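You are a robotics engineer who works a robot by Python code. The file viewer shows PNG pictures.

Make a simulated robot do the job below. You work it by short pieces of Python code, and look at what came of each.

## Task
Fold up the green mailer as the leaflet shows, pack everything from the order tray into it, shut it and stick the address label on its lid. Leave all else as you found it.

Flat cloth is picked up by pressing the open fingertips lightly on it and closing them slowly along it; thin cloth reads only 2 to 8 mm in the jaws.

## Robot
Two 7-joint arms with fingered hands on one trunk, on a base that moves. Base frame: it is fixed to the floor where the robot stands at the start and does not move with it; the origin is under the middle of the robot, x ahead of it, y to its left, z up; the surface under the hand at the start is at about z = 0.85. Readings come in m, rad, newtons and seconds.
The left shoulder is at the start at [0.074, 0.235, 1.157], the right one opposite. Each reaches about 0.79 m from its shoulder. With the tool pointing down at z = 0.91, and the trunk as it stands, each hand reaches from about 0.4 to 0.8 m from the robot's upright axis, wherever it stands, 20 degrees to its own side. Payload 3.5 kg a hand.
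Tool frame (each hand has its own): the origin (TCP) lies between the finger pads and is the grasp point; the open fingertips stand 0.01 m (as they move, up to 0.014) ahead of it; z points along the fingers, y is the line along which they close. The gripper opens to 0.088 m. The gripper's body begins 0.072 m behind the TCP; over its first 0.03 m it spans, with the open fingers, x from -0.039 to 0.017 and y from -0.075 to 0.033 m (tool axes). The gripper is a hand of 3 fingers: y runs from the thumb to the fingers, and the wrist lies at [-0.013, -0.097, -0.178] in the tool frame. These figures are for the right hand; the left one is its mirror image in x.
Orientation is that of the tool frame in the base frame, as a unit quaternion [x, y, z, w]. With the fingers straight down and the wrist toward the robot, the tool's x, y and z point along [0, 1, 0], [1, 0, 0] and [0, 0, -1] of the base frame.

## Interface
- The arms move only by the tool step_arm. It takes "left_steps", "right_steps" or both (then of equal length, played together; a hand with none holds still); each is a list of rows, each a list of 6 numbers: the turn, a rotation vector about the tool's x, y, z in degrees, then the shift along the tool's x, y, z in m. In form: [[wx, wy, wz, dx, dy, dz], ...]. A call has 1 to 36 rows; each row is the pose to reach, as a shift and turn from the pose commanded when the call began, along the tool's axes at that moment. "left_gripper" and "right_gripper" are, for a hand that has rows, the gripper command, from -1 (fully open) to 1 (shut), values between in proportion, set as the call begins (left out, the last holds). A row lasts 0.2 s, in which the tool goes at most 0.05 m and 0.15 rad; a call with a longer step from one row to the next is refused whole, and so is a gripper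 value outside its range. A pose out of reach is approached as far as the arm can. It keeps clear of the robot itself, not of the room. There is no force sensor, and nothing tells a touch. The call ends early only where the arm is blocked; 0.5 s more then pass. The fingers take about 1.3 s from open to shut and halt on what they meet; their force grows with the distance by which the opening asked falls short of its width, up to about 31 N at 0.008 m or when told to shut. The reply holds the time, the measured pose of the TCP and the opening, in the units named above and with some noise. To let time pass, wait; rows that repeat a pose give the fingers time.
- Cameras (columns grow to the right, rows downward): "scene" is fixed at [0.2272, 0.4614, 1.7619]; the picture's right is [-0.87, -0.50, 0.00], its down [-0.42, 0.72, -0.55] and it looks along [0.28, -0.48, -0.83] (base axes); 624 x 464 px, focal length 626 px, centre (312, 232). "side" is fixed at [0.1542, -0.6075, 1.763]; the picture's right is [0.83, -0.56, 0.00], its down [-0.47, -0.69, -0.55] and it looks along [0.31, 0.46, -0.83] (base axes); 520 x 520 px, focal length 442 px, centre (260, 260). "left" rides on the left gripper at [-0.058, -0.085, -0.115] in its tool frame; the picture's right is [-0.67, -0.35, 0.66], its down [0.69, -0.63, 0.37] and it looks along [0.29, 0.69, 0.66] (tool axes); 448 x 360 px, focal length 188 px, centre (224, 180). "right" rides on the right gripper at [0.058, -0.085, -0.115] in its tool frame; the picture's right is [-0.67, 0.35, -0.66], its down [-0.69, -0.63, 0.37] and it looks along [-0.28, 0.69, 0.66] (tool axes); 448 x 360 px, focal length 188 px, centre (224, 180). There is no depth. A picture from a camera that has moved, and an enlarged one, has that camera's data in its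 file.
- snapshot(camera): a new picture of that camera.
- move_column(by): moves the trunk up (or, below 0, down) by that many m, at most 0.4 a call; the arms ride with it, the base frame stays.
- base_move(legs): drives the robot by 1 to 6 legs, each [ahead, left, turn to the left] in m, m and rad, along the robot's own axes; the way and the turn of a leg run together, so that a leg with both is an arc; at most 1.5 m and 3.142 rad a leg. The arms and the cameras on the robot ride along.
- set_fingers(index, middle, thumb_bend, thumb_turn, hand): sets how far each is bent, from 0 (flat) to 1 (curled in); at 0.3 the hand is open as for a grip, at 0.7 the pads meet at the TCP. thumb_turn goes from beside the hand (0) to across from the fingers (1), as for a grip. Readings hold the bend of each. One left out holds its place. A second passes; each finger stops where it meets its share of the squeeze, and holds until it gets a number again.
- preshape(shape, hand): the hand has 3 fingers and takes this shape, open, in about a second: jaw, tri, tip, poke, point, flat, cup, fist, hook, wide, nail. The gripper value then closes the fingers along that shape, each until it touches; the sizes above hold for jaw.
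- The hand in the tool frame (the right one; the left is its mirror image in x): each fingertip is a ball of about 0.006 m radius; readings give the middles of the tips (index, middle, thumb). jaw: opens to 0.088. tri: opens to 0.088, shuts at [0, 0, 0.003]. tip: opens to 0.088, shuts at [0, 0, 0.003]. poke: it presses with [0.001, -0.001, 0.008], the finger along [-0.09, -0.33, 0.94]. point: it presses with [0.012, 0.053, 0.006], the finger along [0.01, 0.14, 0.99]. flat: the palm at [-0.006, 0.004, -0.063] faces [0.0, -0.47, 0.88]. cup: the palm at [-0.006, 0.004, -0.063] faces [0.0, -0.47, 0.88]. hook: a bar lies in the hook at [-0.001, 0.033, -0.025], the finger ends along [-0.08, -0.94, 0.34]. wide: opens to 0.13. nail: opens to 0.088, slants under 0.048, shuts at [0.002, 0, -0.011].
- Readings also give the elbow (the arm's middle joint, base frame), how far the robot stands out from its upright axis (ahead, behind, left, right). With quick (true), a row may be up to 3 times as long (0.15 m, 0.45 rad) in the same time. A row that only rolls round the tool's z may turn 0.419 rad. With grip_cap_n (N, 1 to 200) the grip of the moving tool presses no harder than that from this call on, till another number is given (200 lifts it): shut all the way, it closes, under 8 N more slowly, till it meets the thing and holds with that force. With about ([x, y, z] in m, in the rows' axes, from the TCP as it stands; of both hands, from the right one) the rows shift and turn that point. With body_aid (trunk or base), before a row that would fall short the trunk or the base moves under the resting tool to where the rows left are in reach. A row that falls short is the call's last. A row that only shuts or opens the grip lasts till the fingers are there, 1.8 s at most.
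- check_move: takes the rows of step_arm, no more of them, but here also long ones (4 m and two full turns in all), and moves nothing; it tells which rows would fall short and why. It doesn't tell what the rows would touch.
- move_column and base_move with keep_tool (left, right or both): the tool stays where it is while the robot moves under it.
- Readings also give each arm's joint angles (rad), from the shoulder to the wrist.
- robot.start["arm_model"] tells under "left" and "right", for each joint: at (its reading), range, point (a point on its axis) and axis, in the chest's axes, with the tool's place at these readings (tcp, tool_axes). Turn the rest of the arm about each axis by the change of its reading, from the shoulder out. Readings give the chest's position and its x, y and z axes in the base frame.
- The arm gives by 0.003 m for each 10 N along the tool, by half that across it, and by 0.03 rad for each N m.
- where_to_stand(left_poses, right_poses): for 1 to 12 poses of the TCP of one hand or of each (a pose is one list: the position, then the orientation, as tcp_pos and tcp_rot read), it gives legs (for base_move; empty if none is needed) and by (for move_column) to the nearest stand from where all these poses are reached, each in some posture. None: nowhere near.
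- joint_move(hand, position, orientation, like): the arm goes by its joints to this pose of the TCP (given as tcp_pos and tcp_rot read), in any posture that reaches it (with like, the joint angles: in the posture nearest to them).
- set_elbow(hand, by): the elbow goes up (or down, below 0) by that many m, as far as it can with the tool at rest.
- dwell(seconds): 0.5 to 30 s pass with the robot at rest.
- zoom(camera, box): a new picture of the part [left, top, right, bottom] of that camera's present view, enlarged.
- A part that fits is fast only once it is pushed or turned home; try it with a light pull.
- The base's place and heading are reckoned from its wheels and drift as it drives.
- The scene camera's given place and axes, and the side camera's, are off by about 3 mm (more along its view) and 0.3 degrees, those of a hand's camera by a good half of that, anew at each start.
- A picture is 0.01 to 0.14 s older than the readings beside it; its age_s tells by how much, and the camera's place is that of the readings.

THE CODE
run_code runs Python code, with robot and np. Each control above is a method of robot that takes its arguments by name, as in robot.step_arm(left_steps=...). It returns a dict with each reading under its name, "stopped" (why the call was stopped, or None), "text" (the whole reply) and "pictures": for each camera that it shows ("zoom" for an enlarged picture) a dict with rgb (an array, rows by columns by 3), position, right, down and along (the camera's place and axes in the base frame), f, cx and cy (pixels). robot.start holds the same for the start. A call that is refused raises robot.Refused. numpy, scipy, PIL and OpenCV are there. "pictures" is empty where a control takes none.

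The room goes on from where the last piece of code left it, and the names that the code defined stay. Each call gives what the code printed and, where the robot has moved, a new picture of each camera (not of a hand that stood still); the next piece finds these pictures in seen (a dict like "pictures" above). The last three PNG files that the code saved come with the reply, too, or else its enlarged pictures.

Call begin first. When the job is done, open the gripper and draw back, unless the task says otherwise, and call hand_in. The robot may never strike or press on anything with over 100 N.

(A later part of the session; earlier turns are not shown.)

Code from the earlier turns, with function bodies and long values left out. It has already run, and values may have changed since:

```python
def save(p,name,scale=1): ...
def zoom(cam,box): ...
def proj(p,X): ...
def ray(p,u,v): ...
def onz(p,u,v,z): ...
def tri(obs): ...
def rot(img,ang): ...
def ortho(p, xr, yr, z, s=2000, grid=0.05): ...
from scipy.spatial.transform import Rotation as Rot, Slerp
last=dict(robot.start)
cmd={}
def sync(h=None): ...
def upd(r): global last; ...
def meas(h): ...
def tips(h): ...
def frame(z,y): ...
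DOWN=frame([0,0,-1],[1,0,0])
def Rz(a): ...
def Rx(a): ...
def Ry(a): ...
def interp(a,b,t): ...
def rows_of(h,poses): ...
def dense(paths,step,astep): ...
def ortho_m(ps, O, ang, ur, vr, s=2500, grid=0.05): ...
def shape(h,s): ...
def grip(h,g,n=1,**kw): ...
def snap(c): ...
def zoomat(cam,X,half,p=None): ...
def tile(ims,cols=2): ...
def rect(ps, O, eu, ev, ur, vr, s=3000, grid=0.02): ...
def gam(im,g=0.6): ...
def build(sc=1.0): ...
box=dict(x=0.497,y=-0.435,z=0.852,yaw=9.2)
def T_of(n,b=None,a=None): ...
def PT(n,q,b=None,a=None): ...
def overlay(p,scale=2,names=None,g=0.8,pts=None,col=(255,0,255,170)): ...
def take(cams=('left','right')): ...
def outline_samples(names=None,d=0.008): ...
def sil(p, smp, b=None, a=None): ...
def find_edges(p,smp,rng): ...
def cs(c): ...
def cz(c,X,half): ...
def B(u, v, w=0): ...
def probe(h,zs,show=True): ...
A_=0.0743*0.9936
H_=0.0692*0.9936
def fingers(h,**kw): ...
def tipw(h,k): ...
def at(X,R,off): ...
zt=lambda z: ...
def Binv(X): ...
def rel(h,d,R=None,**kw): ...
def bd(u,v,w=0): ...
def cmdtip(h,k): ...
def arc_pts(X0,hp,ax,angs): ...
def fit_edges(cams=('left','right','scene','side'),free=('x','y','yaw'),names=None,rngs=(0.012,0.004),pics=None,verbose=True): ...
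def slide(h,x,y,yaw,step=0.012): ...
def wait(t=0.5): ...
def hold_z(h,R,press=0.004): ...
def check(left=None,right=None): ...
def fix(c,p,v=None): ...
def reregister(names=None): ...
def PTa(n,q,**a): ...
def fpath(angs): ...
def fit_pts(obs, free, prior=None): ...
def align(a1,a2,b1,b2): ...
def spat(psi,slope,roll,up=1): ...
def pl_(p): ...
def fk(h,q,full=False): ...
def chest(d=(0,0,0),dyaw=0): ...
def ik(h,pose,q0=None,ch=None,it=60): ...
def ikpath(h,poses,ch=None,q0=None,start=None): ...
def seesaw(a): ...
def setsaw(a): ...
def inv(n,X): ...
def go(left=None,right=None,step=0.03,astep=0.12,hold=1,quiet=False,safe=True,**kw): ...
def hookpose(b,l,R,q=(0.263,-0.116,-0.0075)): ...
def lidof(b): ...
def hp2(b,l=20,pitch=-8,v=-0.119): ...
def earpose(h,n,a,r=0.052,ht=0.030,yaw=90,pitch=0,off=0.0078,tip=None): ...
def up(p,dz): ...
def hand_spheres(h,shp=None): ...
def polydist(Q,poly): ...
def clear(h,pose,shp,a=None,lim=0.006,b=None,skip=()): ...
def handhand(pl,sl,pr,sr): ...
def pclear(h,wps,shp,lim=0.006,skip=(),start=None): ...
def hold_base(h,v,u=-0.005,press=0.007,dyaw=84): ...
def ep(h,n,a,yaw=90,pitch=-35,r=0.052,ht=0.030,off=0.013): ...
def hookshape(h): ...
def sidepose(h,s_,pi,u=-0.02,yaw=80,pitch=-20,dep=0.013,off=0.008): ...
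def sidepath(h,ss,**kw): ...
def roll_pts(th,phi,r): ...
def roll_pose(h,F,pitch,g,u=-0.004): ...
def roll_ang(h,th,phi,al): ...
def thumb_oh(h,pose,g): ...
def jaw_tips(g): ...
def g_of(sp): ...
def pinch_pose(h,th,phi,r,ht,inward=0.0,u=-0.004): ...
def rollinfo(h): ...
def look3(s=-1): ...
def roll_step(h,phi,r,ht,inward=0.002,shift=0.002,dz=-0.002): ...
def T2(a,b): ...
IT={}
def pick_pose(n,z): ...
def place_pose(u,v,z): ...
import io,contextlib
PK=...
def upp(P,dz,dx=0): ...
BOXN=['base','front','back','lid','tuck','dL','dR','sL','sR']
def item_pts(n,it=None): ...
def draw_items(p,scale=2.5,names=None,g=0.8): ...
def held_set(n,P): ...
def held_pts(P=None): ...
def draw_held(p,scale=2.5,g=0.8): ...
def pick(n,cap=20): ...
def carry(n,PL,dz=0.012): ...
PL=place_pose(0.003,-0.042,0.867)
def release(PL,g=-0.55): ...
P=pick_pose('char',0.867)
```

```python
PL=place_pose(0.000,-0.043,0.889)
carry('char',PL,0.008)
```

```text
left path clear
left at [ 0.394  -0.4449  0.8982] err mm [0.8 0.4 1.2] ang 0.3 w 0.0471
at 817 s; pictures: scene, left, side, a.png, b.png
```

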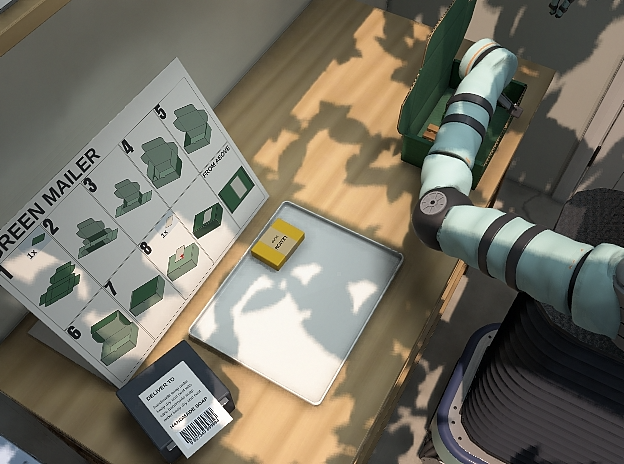

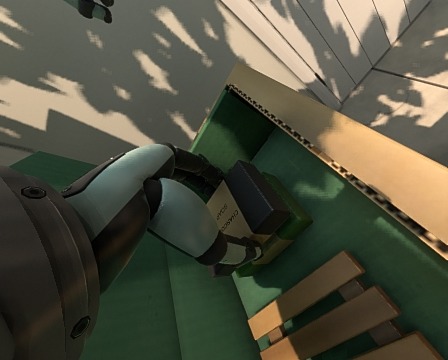

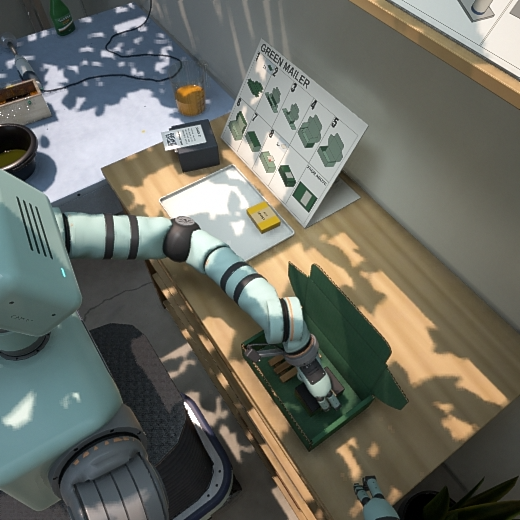

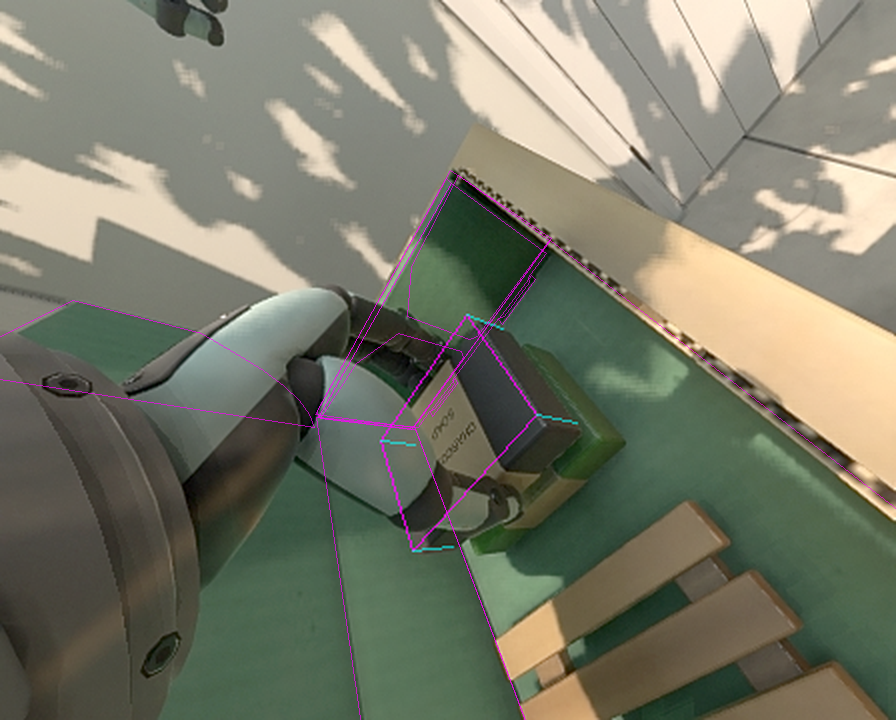

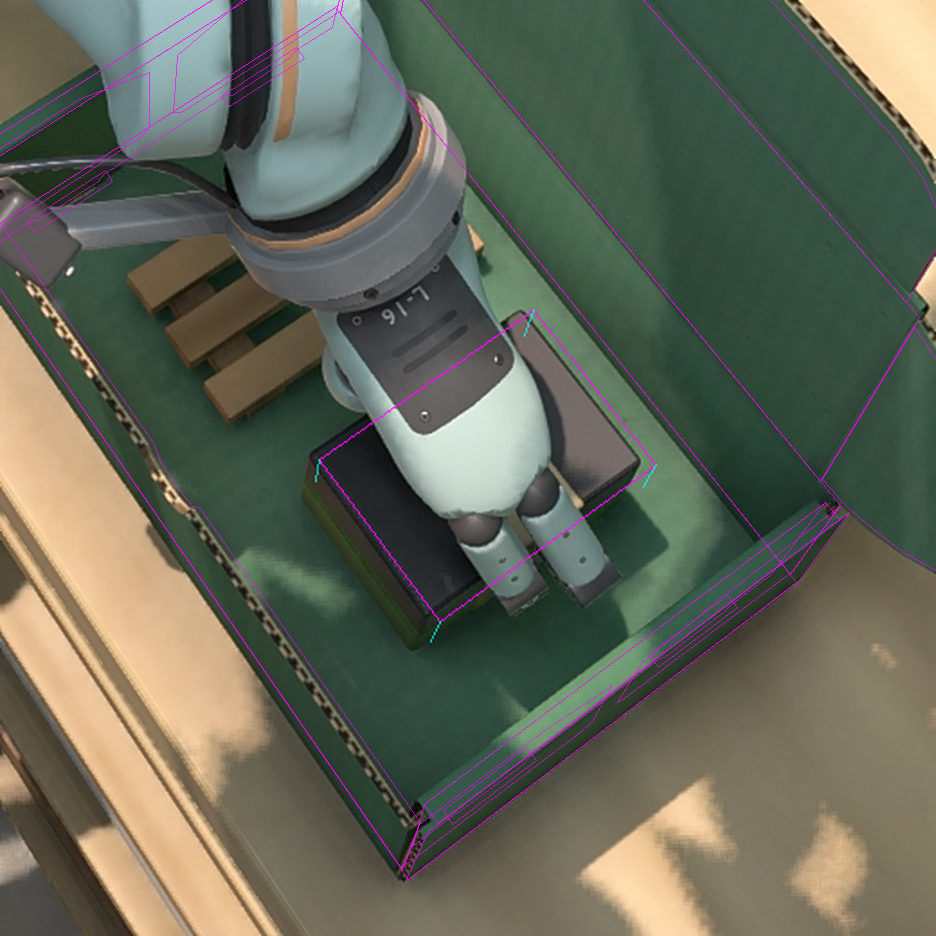

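```python
release(PL)
PK['lemon']=(np.array([*IT['lemon']['c'][:2],0.866]),Rz(IT['lemon']['yaw']-180)*DOWN*Rot.from_rotvec([0,np.radians(6),0]))
go(left=[(np.array([0.385,-0.2,0.985]),PL[1]),upp(PK['lemon'],0.09,-0.04)],quiet=True)
shape('left','wide');grip('left',-0.5);wait(0.6)
go(left=upp(PK['lemon'],0.035))
save(draw_items(cs('left'),2,['lemon']),'a.png')
save(overlay(cz('side',B(0,0,0.03),80),1.6),'c.png');print(tips('left'),last['left_fingertips'])
```

```text
left at [ 0.3941 -0.4456  0.8883] err mm [ 0.9 -0.3  0.1] ang 0.3 w 0.0472
left grip -0.55 [0.39, 0.39, 0.39, 0.98] [[-0.0049, 0.0398, 0.0038], [0.0082, 0.04, 0.0038], [0.0002, -0.0408, 0.0031]] 0.0683
left wide [0.13, 0.17, 0.0, 1.0] [[-0.0048, 0.0702, -0.0113], [0.0101, 0.0681, -0.01], [0.0012, -0.0704, -0.0117]] 0.1282
left grip -0.5 [0.27, 0.27, 0.1, 0.99] [[-0.0051, 0.0551, -0.0006], [0.0085, 0.0534, 0.0007], [0.0001, -0.0551, -0.0012]] 0.0981
left at [ 0.563  -0.0014  0.9017] err mm [ 0.2 -0.6  0.7] ang 0.2 w 0.0972
[[ 0.5543 -0.0561  0.9019]
 [ 0.5681 -0.0552  0.902 ]
 [ 0.5668  0.0539  0.9028]] [[-0.0051, 0.0551, -0.0006], [0.0085, 0.0534, 0.0007], [0.0004, -0.0554, -0.0012]]
at 838 s; pictures: scene, left, side, b.png, a.png, c.png
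```

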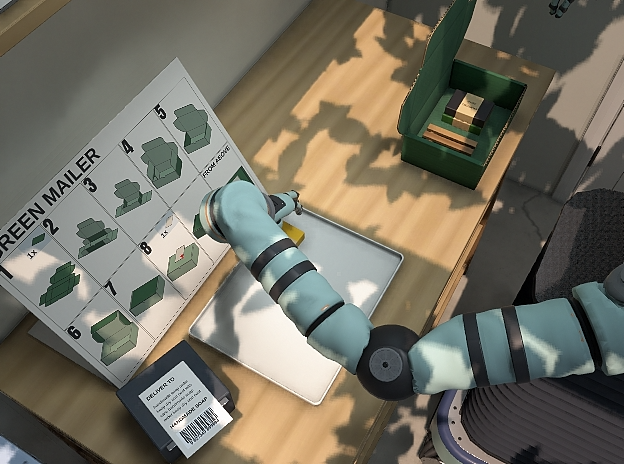

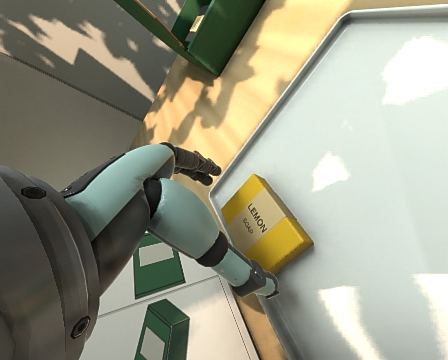

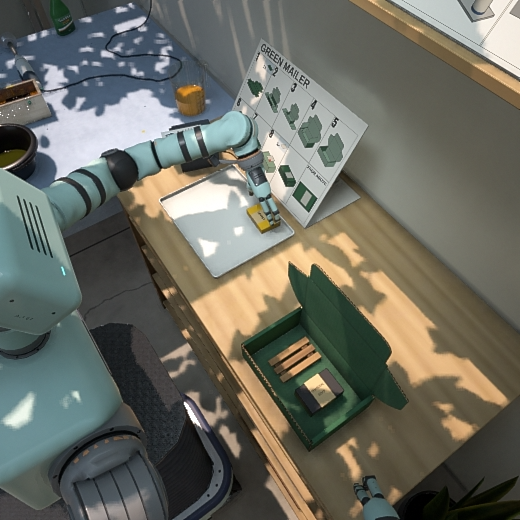

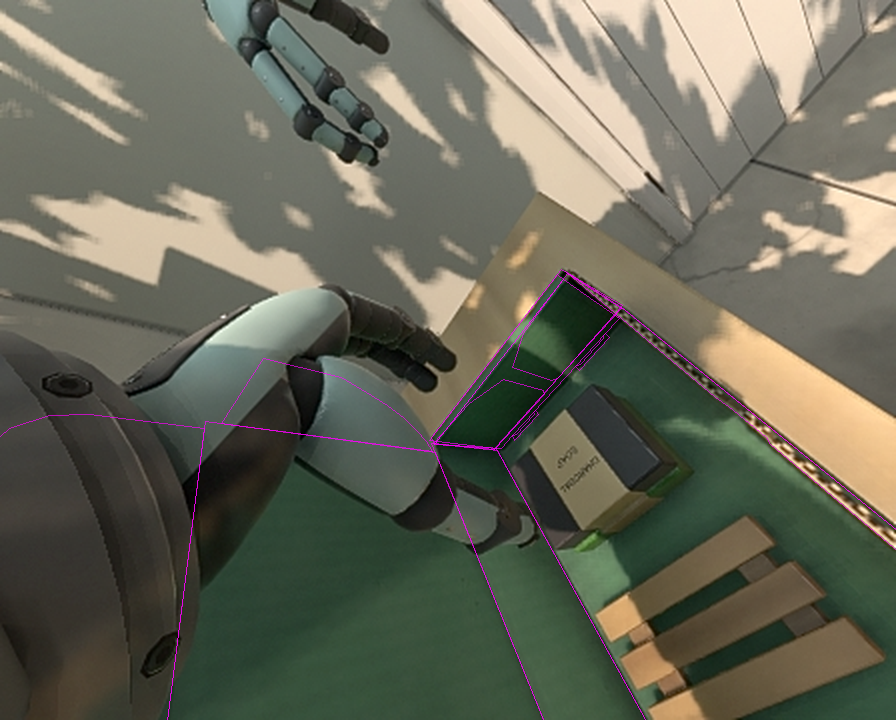

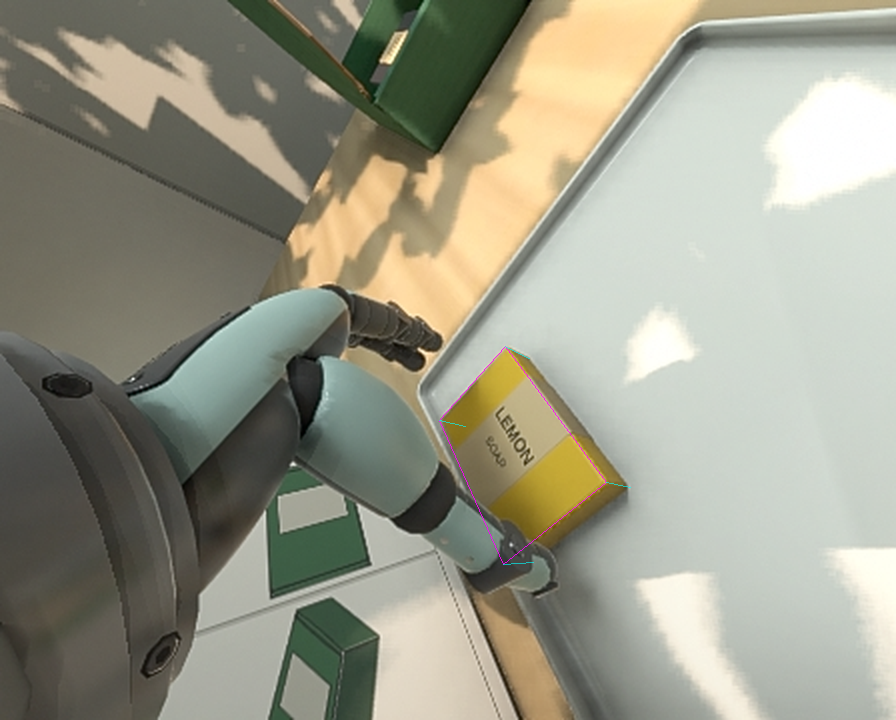

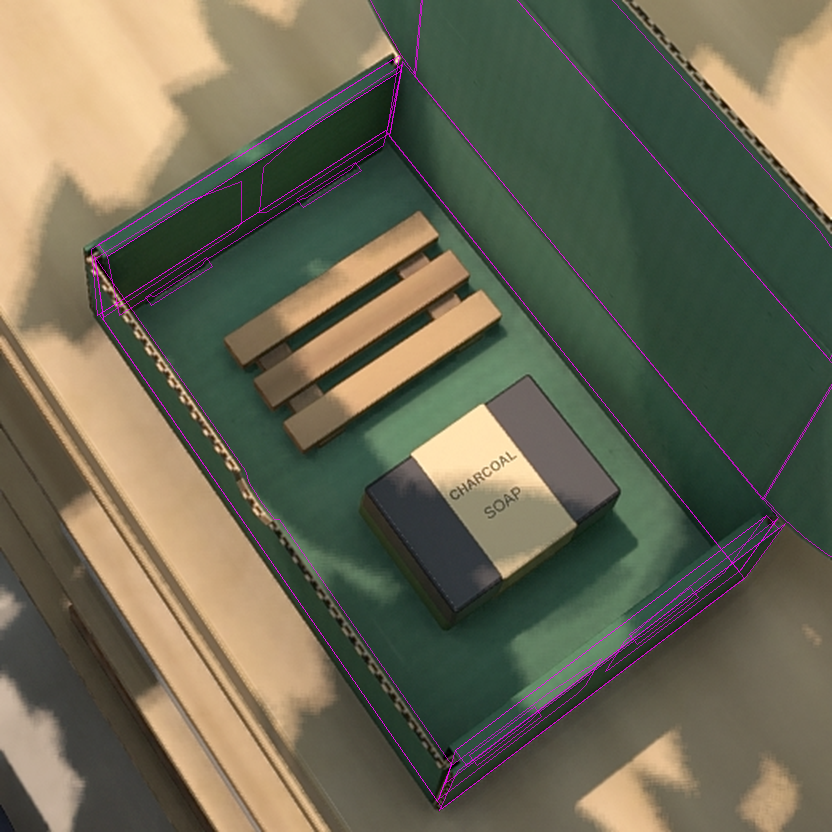

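```python
PK['lemon']=(PK['lemon'][0]+np.array([-0.0005,0,0.0]),PK['lemon'][1])
pick('lemon')
PL=(np.array([*B(0.002,0.042)[:2],0.866+0.0153]),Rz(box['yaw'])*DOWN*Rot.from_rotvec([0,np.radians(6),0]))
print(clear('left',PL,0.088,lim=0.012,skip=('base',)))
print(clear('left',upp(PL,0.1,-0.012),0.088,lim=0.012,skip=('base',)))
print(check(left=[upp(PK['lemon'],0.115,-0.04),(np.array([0.385,-0.2,0.985]),Rz(-40)*PL[1]),upp(PL,0.1,-0.012),PL]))
```

```text
left at [ 0.5646 -0.0016  0.8659] err mm [ 2.3 -0.8 -0.1] ang 0.2 w 0.0972
left grip 1 [0.31, 0.36, 0.28, 0.98] [[-0.0051, 0.0482, 0.0031], [0.0089, 0.0431, 0.0025], [0.0, -0.0517, 0.0011]] 0.084
0.0766 [[ 0.5562 -0.0436  0.8622]
 [ 0.5699 -0.0439  0.8661]
 [ 0.5664  0.0459  0.8657]]
left at [0.5631 0.0001 0.8971] err mm [0.8 0.9 1.1] ang 0.2 w 0.0767
middle-back:10 middle-lid:12

every row is in reach
at 849 s; pictures: scene, left, side, a.png, b.png
```

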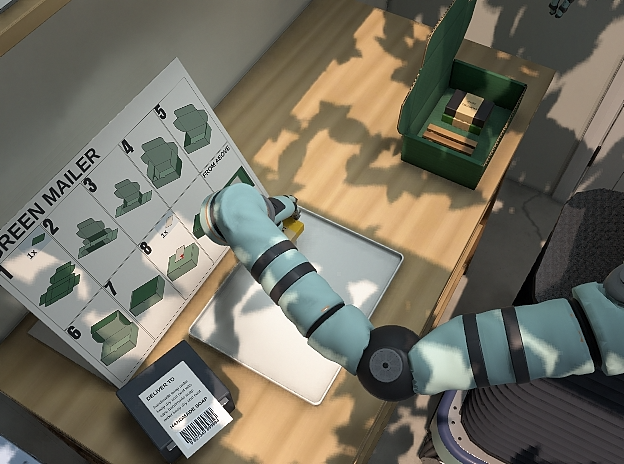

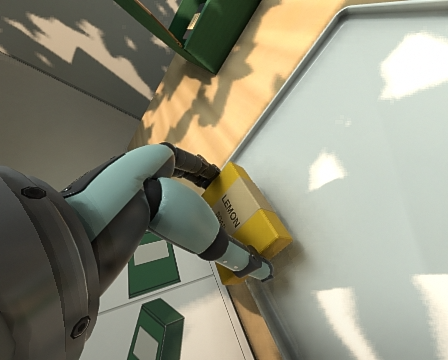

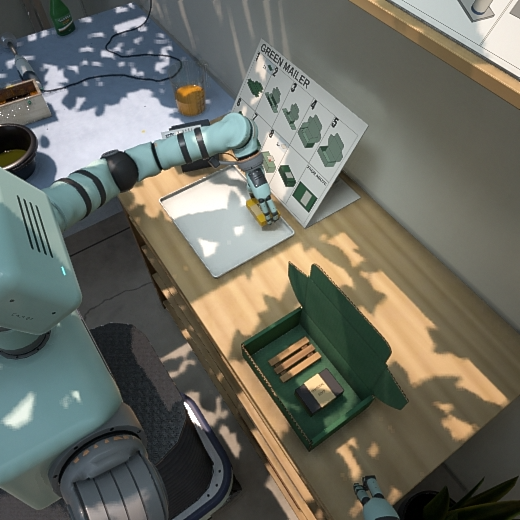

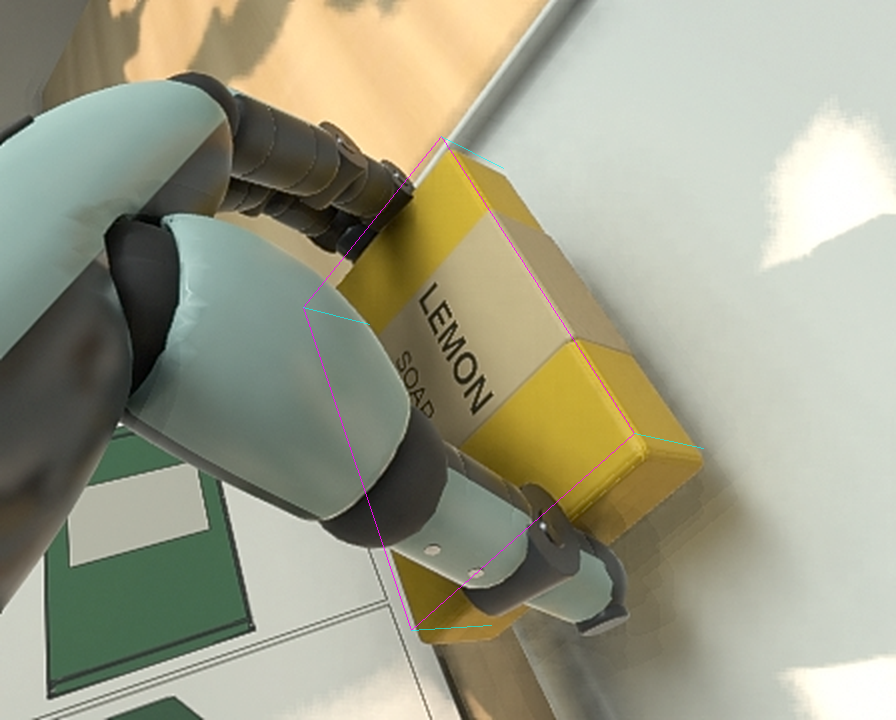

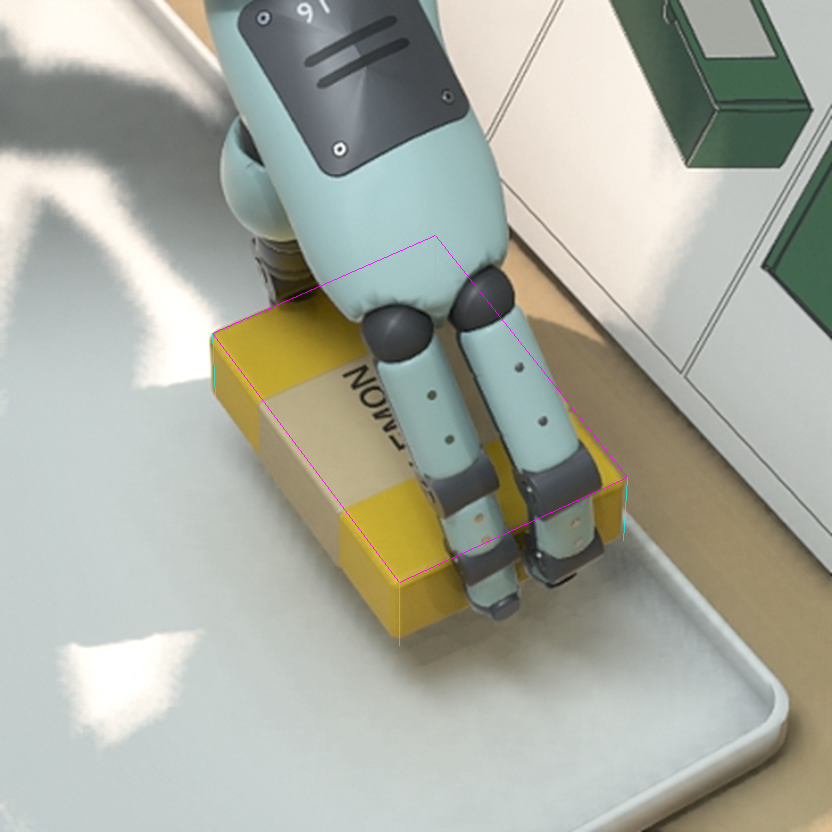

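```python
W=[upp(PK['lemon'],0.115,-0.04),(np.array([0.385,-0.2,0.985]),Rz(-40)*PL[1]),upp(PL,0.1,-0.012),upp(PL,0.06,-0.003),upp(PL,0.009)]
if pclear('left',W,0.08,lim=0.008,skip=('base',)): go(left=W,step=0.025,astep=0.09)
X=meas('left')[0];l=cs('left')
save(overlay({**l,'rgb':draw_held(l,1)},2),'a.png');z=cz('side',X,70);save(overlay({**z,'rgb':draw_held(z,1,1)},1.8),'b.png')
```

```text
left path clear
left at [ 0.3958 -0.3623  0.8915] err mm [ 1.  -2.   1.2] ang 0.4 w 0.0785
at 860 s; pictures: scene, left, side, a.png, b.png
```

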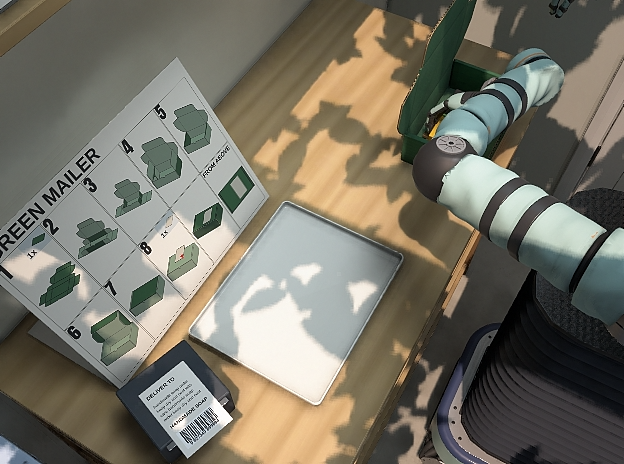

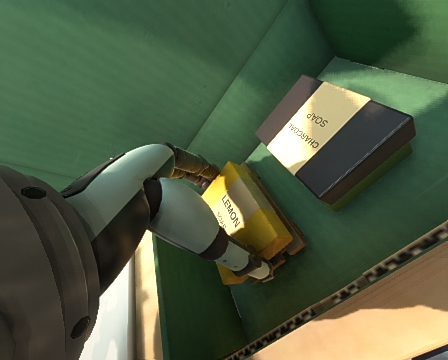

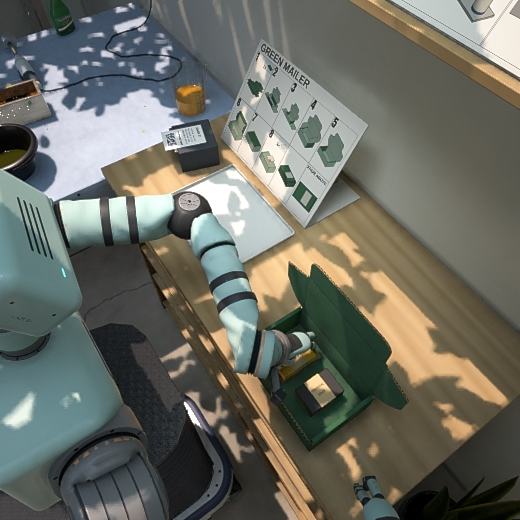

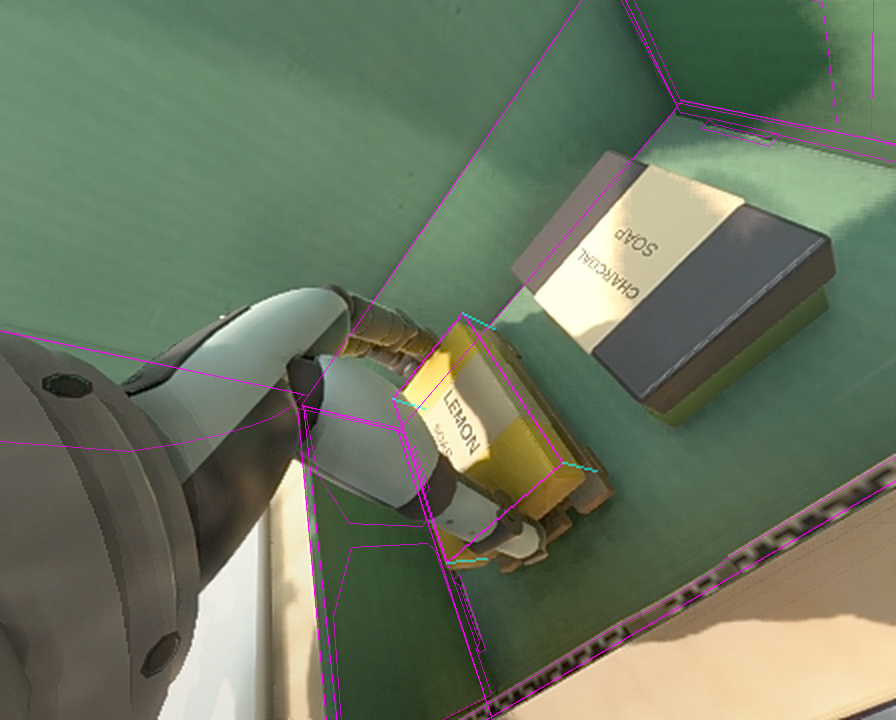

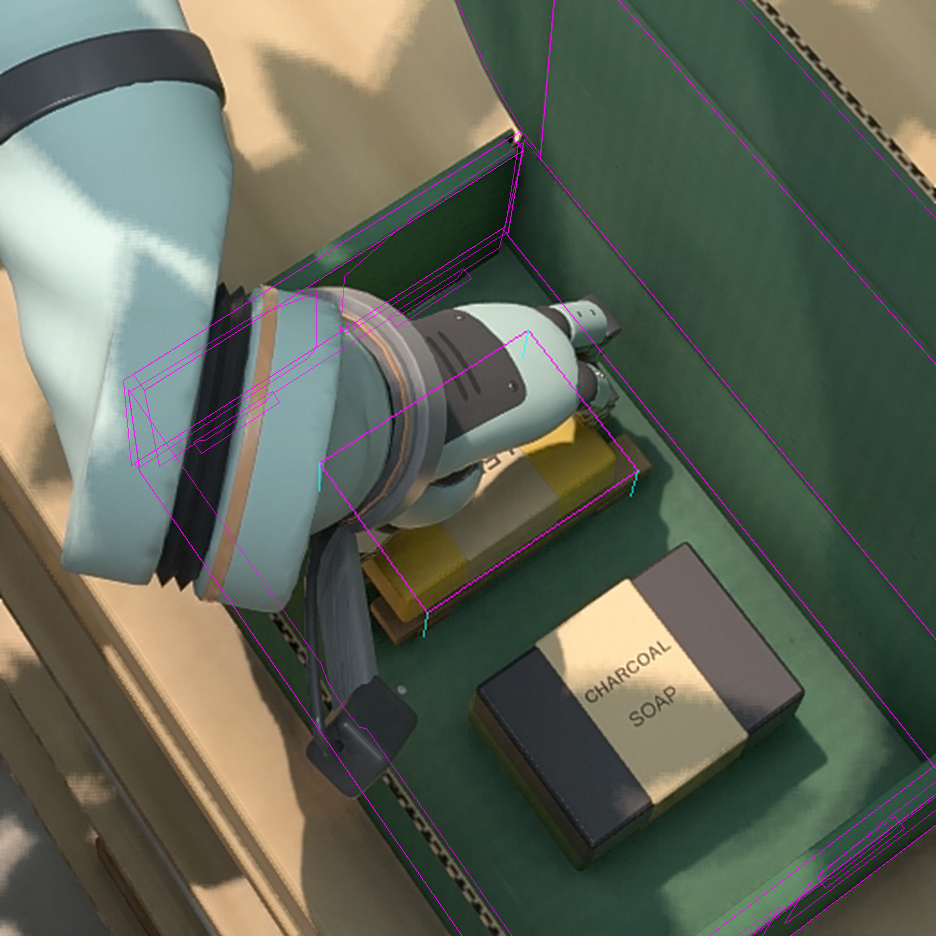

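```python
PL=(PL[0]+np.array([0.003,-0.001,0]),PL[1])
go(left=upp(PL,0.005),step=0.006,quiet=True)
go(left=upp(PL,-0.0008),step=0.005)
grip('left',-0.42,grip_cap_n=200);wait(0.6)
go(left=[upp(PL,0.04,-0.002),upp(PL,0.1,-0.015),(np.array([0.33,-0.23,1.03]),Rz(-65)*DOWN)],quiet=True)
save(cz('side',B(0,0,0.03),80),'a.png',2);save(cz('scene',np.array([0.49,0.06,0.87]),125),'b.png',1.5)
```

```text
left at [ 0.3996 -0.3615  0.8805] err mm [ 1.8 -0.2  0. ] ang 0.2 w 0.0785
left grip -0.42 [0.29, 0.29, 0.38, 1.0] [[-0.0052, 0.05, 0.0024], [0.0101, 0.0508, 0.0018], [0.0002, -0.0517, 0.0]] 0.0914
at 874 s; pictures: scene, left, side, a.png, b.png
```

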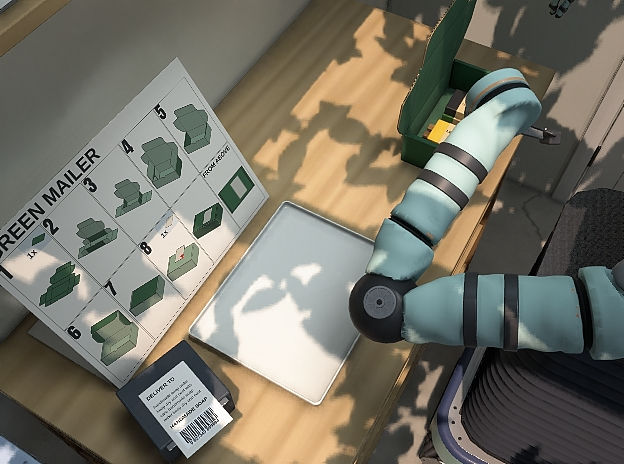

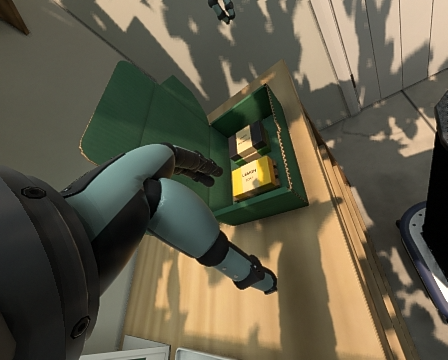

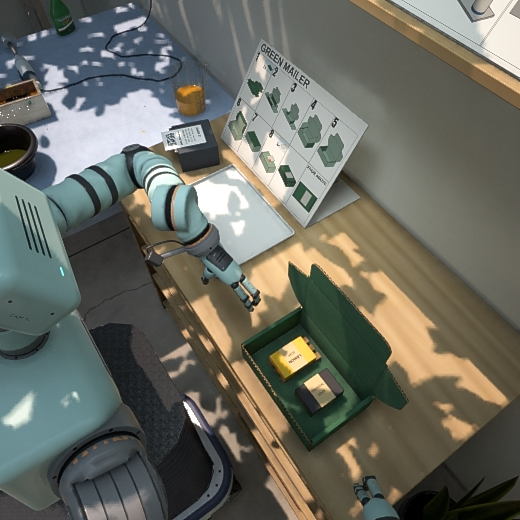

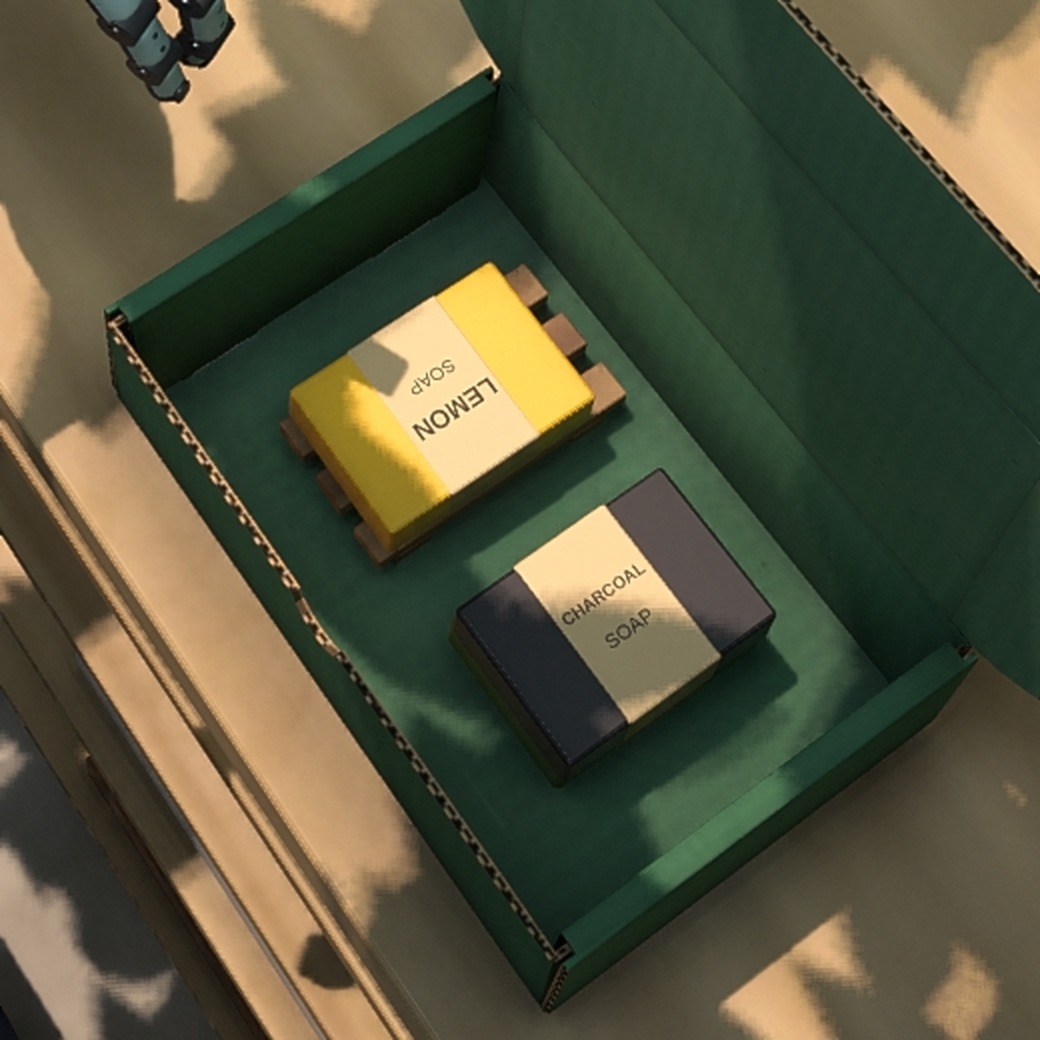

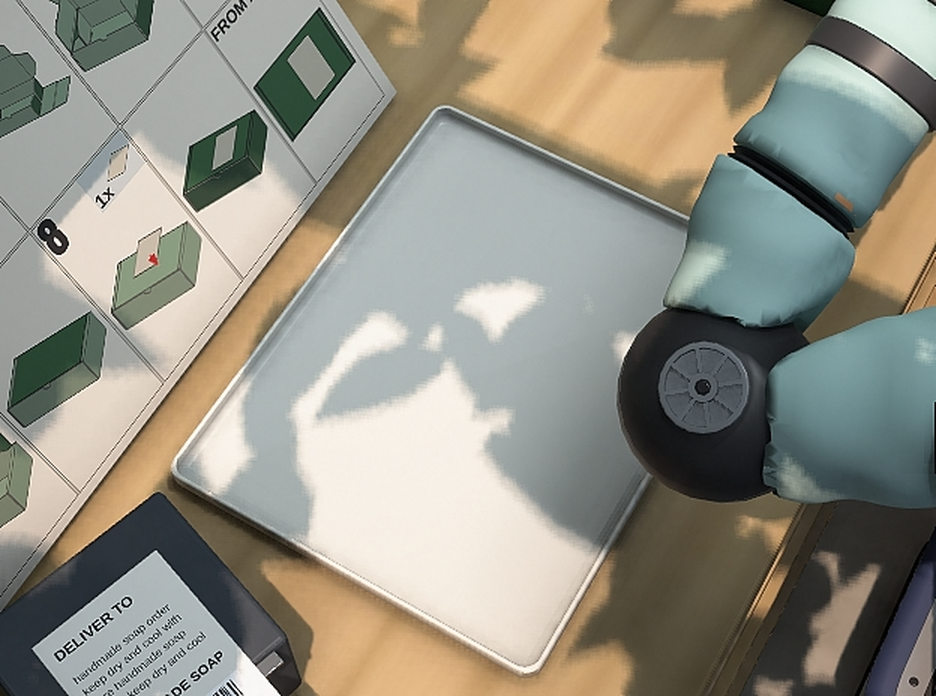

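```python
LH=0.1426;LL=0.1443;LW=0.1039
def Rb(): return Rz(box['yaw'])
def lid_axes(lam):
    l=np.radians(lam);return np.array([-np.sin(l),0,np.cos(l)]),np.array([np.cos(l),0,np.sin(l)])   # along, outer normal (box axes)
HINGE=np.array([A_,0,H_])
def Bv(q): return B(*q)
def mkR(y,z):
    y=np.array(y,float);y/=np.linalg.norm(y);z=np.array(z,float);z-=y*(y@z);z/=np.linalg.norm(z)
    return Rb()*Rot.from_matrix(np.c_[np.cross(y,z),y,z])
def dust_pose(h,lam,de,dh,beta,a=0.095,r=0.042,thumb_out=True):
    s=1 if h=='left' else -1;ea,en=lid_axes(lam);ev=np.array([0,s,0.])
    er=lambda d:np.cos(np.radians(d))*ev-np.sin(np.radians(d))*en
    nn=lambda d:np.sin(np.radians(d))*ev+np.cos(np.radians(d))*en
    X=HINGE+a*ea+LW*ev+r*er(de);b=np.radians(beta)
    R=mkR(-nn(dh) if thumb_out else nn(dh),-np.cos(b)*ea-np.sin(b)*er(dh))
    return (Bv(X)-R.apply([0,0,0.003]),R)
def tuck_pose(h,lam,tau,ph,beta,v,r=0.042):
    s=1 if h=='left' else -1;ea,en=lid_axes(lam);er,_=lid_axes(lam+tau);eh,nh=lid_axes(ph);b=np.radians(beta)
    X=HINGE+LL*ea+r*er+np.array([0,v,0]);R=mkR(nh,-np.cos(b)*np.array([0,s,0.])-np.sin(b)*eh)
    return (Bv(X)-R.apply([0,0,0.003]),R)
def iktest(h,poses,d,start=None,q0=None):
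    with contextlib.redirect_stdout(io.StringIO()): o=ikpath(h,poses,chest(d),q0,start=start)
    return o
Q0R=[0.915,1.07,-0.337,2.068,2.15,-1.74,0.356]
for bx in (-0.08,-0.02):
    d=(bx+0.0219,-0.403+0.2297,0);print('=== base x',bx)
    S=(np.array([0.341,-0.5767,1.0322]),Rz(70)*DOWN)
    for name,ps in (('dust out b30',[dust_pose('right',3.5,de,dh,30) for de,dh in ((0,20),(45,55),(93,93))]),
                    ('dust out b60',[dust_pose('right',3.5,de,dh,60) for de,dh in ((0,20),(45,55),(93,93))]),
                    ('dust in b60',[dust_pose('right',3.5,de,dh,60,thumb_out=False) for de,dh in ((0,5),(45,45),(93,75))]),
                    ('tuck b90',[tuck_pose('right',l,t,ph,90,-0.01) for l,t,ph in ((3.5,0,15),(10,45,60),(10,98,95))]),
                    ('tuck b60',[tuck_pose('right',l,t,ph,60,-0.05) for l,t,ph in ((3.5,0,15),(10,45,60),(10,98,95))]),
                    ('tuck b30',[tuck_pose('right',l,t,ph,30,-0.075) for l,t,ph in ((3.5,0,15),(10,45,60),(10,98,95))])):
        o=iktest('right',ps,d,S,Q0R);print(name)
        for q,e,pts in o: print('   e %.3f'%e,np.round(q,2),'elbow',np.round(pts[3],2),'wrist',np.round(pts[5],2))
```

```text
=== base x -0.08
dust out b30
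   e 0.004 [ 1.24  0.72 -0.5   1.18  2.83 -2.47 -1.24] elbow [ 0.26 -0.77  1.1 ] wrist [ 0.51 -0.66  1.18]
   e 0.000 [ 0.93  0.76 -0.25  1.74  2.26 -1.93 -0.87] elbow [ 0.21 -0.8   1.02] wrist [ 0.41 -0.66  1.18]
   e 0.000 [ 0.86  0.73 -0.34  2.12  1.59 -1.7  -0.12] elbow [ 0.2  -0.79  1.  ] wrist [ 0.33 -0.6   1.17]
dust out b60
   e 0.000 [ 0.98  0.61 -0.1   1.24  2.8  -2.4  -1.58] elbow [ 0.23 -0.76  1.01] wrist [ 0.5  -0.72  1.12]
   e 0.000 [ 0.61  0.4   0.16  1.94  2.04 -1.91 -1.31] elbow [ 0.15 -0.74  0.91] wrist [ 0.36 -0.7   1.11]
   e 0.000 [ 0.47  0.04 -0.04  2.34  1.02 -1.77 -0.9 ] elbow [ 0.1  -0.64  0.87] wrist [ 0.26 -0.59  1.1 ]
dust in b60
   e 0.000 [ 0.54  0.81 -0.15  1.98  1.41 -1.03  1.33] elbow [ 0.13 -0.84  0.96] wrist [ 0.35 -0.7   1.09]
   e 0.000 [ 0.44  0.4  -0.28  2.37  0.45 -1.69  2.27] elbow [ 0.1  -0.74  0.88] wrist [ 0.24 -0.58  1.08]
   e 0.000 [ 0.5  -0.03 -0.53  2.21 -0.17 -2.12  2.63] elbow [ 0.1  -0.6   0.87] wrist [ 0.23 -0.45  1.08]
tuck b90
   e 0.000 [ 1.62  0.66 -0.96  1.89  1.52 -2.18  2.13] elbow [ 0.29 -0.7   1.17] wrist [ 0.32 -0.43  1.26]
   e 0.000 [ 1.46  0.61 -1.38  2.27  0.73 -2.59  2.62] elbow [ 0.29 -0.7   1.11] wrist [ 0.2  -0.43  1.09]
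   e 0.000 [ 1.36  0.5  -1.76  1.93  0.11 -2.79  2.94] elbow [ 0.28 -0.68  1.06] wrist [ 0.23 -0.43  0.94]
tuck b60
   e 0.000 [ 1.16  0.81 -0.54  2.08  1.28 -1.65  1.82] elbow [ 0.25 -0.79  1.08] wrist [ 0.32 -0.55  1.23]
   e 0.000 [ 0.68  0.77 -0.68  2.41 -0.07 -1.13  1.7 ] elbow [ 0.16 -0.81  0.96] wrist [ 0.23 -0.55  1.08]
   e 0.000 [ 0.46  0.65 -0.76  2.05 -1.67 -0.8   2.5 ] elbow [ 0.1  -0.79  0.91] wrist [ 0.26 -0.55  0.94]
tuck b30
   e 0.000 [ 0.77  0.74 -0.21  2.05  1.29 -1.09  1.44] elbow [ 0.18 -0.8   0.98] wrist [ 0.34 -0.64  1.16]
   e 0.000 [ 0.42  0.7  -0.3   2.17  0.97 -0.18  0.47] elbow [ 0.1  -0.82  0.93] wrist [ 0.29 -0.64  1.04]
   e 0.000 [ 0.55  0.85 -0.69  1.85  0.36  0.84  0.11] elbow [ 0.12 -0.84  0.96] wrist [ 0.33 -0.64  0.95]
=== base x -0.02
dust out b30
   e 0.000 [ 1.11  0.86 -0.5   1.53  2.83 -2.29 -1.2 ] elbow [ 0.29 -0.8   1.07] wrist [ 0.52 -0.66  1.18]
   e 0.000 [ 0.82  0.89 -0.27  2.01  2.27 -1.78 -0.81] elbow [ 0.24 -0.83  1.02] wrist [ 0.41 -0.66  1.18]
   e 0.000 [ 0.84  0.88 -0.41  2.35  1.58 -1.63  0.06] elbow [ 0.25 -0.83  1.02] wrist [ 0.33 -0.6   1.17]
dust out b60
   e 0.000 [ 0.8   0.65 -0.06  1.58  2.79 -2.29 -1.5 ] elbow [ 0.25 -0.79  0.98] wrist [ 0.5  -0.72  1.12]
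   e 0.000 [ 0.48  0.42  0.17  2.18  2.07 -1.89 -1.2 ] elbow [ 0.17 -0.75  0.9 ] wrist [ 0.36 -0.7   1.11]
   e 0.019 [ 0.36 -0.21 -0.    2.48  1.02 -1.98 -1.  ] elbow [ 0.12 -0.57  0.86] wrist [ 0.28 -0.59  1.1 ]
dust in b60
   e 0.000 [ 0.38  0.85 -0.09  2.21  1.36 -1.05  1.45] elbow [ 0.14 -0.85  0.96] wrist [ 0.35 -0.7   1.09]
   e 0.023 [ 0.19 -0.37 -0.07  2.48  0.23 -1.53  1.42] elbow [ 0.07 -0.53  0.87] wrist [ 0.26 -0.58  1.07]
   e 0.000 [ 0.12 -0.37 -0.61  2.36 -0.67 -1.68  2.17] elbow [ 0.05 -0.51  0.87] wrist [ 0.23 -0.45  1.08]
tuck b90
   e 0.000 [ 1.76  0.74 -1.09  2.09  1.72 -2.25  2.42] elbow [ 0.35 -0.71  1.22] wrist [ 0.32 -0.43  1.26]
   e 0.000 [ 1.2   0.44 -1.23  2.41  0.62 -2.83  2.45] elbow [ 0.33 -0.68  1.02] wrist [ 0.2  -0.43  1.09]
   e 0.000 [ 1.24  0.47 -1.73  2.07 -0.07 -2.83  2.74] elbow [ 0.32 -0.68  1.02] wrist [ 0.23 -0.43  0.94]
tuck b60
   e 0.000 [ 1.18  0.91 -0.58  2.31  1.34 -1.74  2.06] elbow [ 0.3  -0.81  1.09] wrist [ 0.32 -0.55  1.23]
   e 0.023 [ 0.08 -0.37 -0.25  2.48  0.53 -0.97 -0.02] elbow [ 0.04 -0.52  0.86] wrist [ 0.25 -0.55  1.06]
   e 0.000 [ 0.15  0.46 -0.6   2.21  0.79  0.51 -0.86] elbow [ 0.07 -0.76  0.87] wrist [ 0.26 -0.55  0.94]
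tuck b30
   e 0.000 [ 0.66  0.8  -0.18  2.29  1.24 -1.15  1.62] elbow [ 0.22 -0.83  0.98] wrist [ 0.34 -0.64  1.16]
   e 0.000 [ 0.26  0.69 -0.26  2.38  0.74 -0.26  0.69] elbow [ 0.11 -0.82  0.91] wrist [ 0.29 -0.64  1.04]
   e 0.000 [ 0.32  0.8  -0.54  2.06  0.21  0.72  0.21] elbow [ 0.12 -0.84  0.93] wrist [ 0.33 -0.64  0.95]
at 874 s; pictures: none, as the robot has not moved
```

```python
shape('left','jaw')
go(left=(np.array([0.35,-0.06,1.04]),Rz(-70)*DOWN),right=(np.array([0.33,-0.44,1.04]),Rz(60)*DOWN),quiet=True)
print(last['right_elbow'],last['left_elbow'])
r=upd(robot.base_move(legs=[[-0.062,-0.172,-0.018]]));print(r['text'].split('time')[0],r['stopped']);wait(1);sync()
print(last['robot x, y, heading'],cmd['left'][0],cmd['right'][0])
go(left=(B(-0.03,0.15,0.15),Rz(-80)*Ry(-5)*DOWN),right=(B(-0.03,-0.15,0.15),Rz(80)*Ry(-5)*DOWN),left_gripper=0,right_gripper=0,quiet=True)
fit_edges(cams=('scene','side'),names=BOXN,rngs=(0.008,0.004))
zl=cz('left',B(0,0,0.04),90);zr=cz('right',B(0,0,0.04),90)
save(overlay(zl,2.5),'a.png');save(overlay(zr,2.5),'b.png')
```

```text
left jaw [0.32, 0.3, 0.35, 0.97] [[-0.0051, 0.0485, 0.0019], [0.0093, 0.05, 0.0028], [0.0001, -0.0512, 0.0004]] 0.0803
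[0.1401, -0.7521, 1.1133] [0.2087, 0.2583, 1.0754]
 None
[-0.0788, -0.3964, 0.004] [ 0.2945 -0.2352  1.0407] [ 0.266  -0.6156  1.041 ]
{'x': 0.3935, 'y': -0.4019, 'z': 0.8515, 'yaw': 0.3035, 'pitch': 0.0} {'front': 88.8, 'back': 89.5, 'lid': 3.5, 'feR': 90, 'beR': 90, 'feL': 90, 'beL': 90, 'sL': 90, 'pL': 90, 'iL': 90, 'sR': 90, 'pR': 90, 'iR': 90} med 0.62 [34, 57]
at 887 s; pictures: scene, right, left, side, a.png, b.png
```

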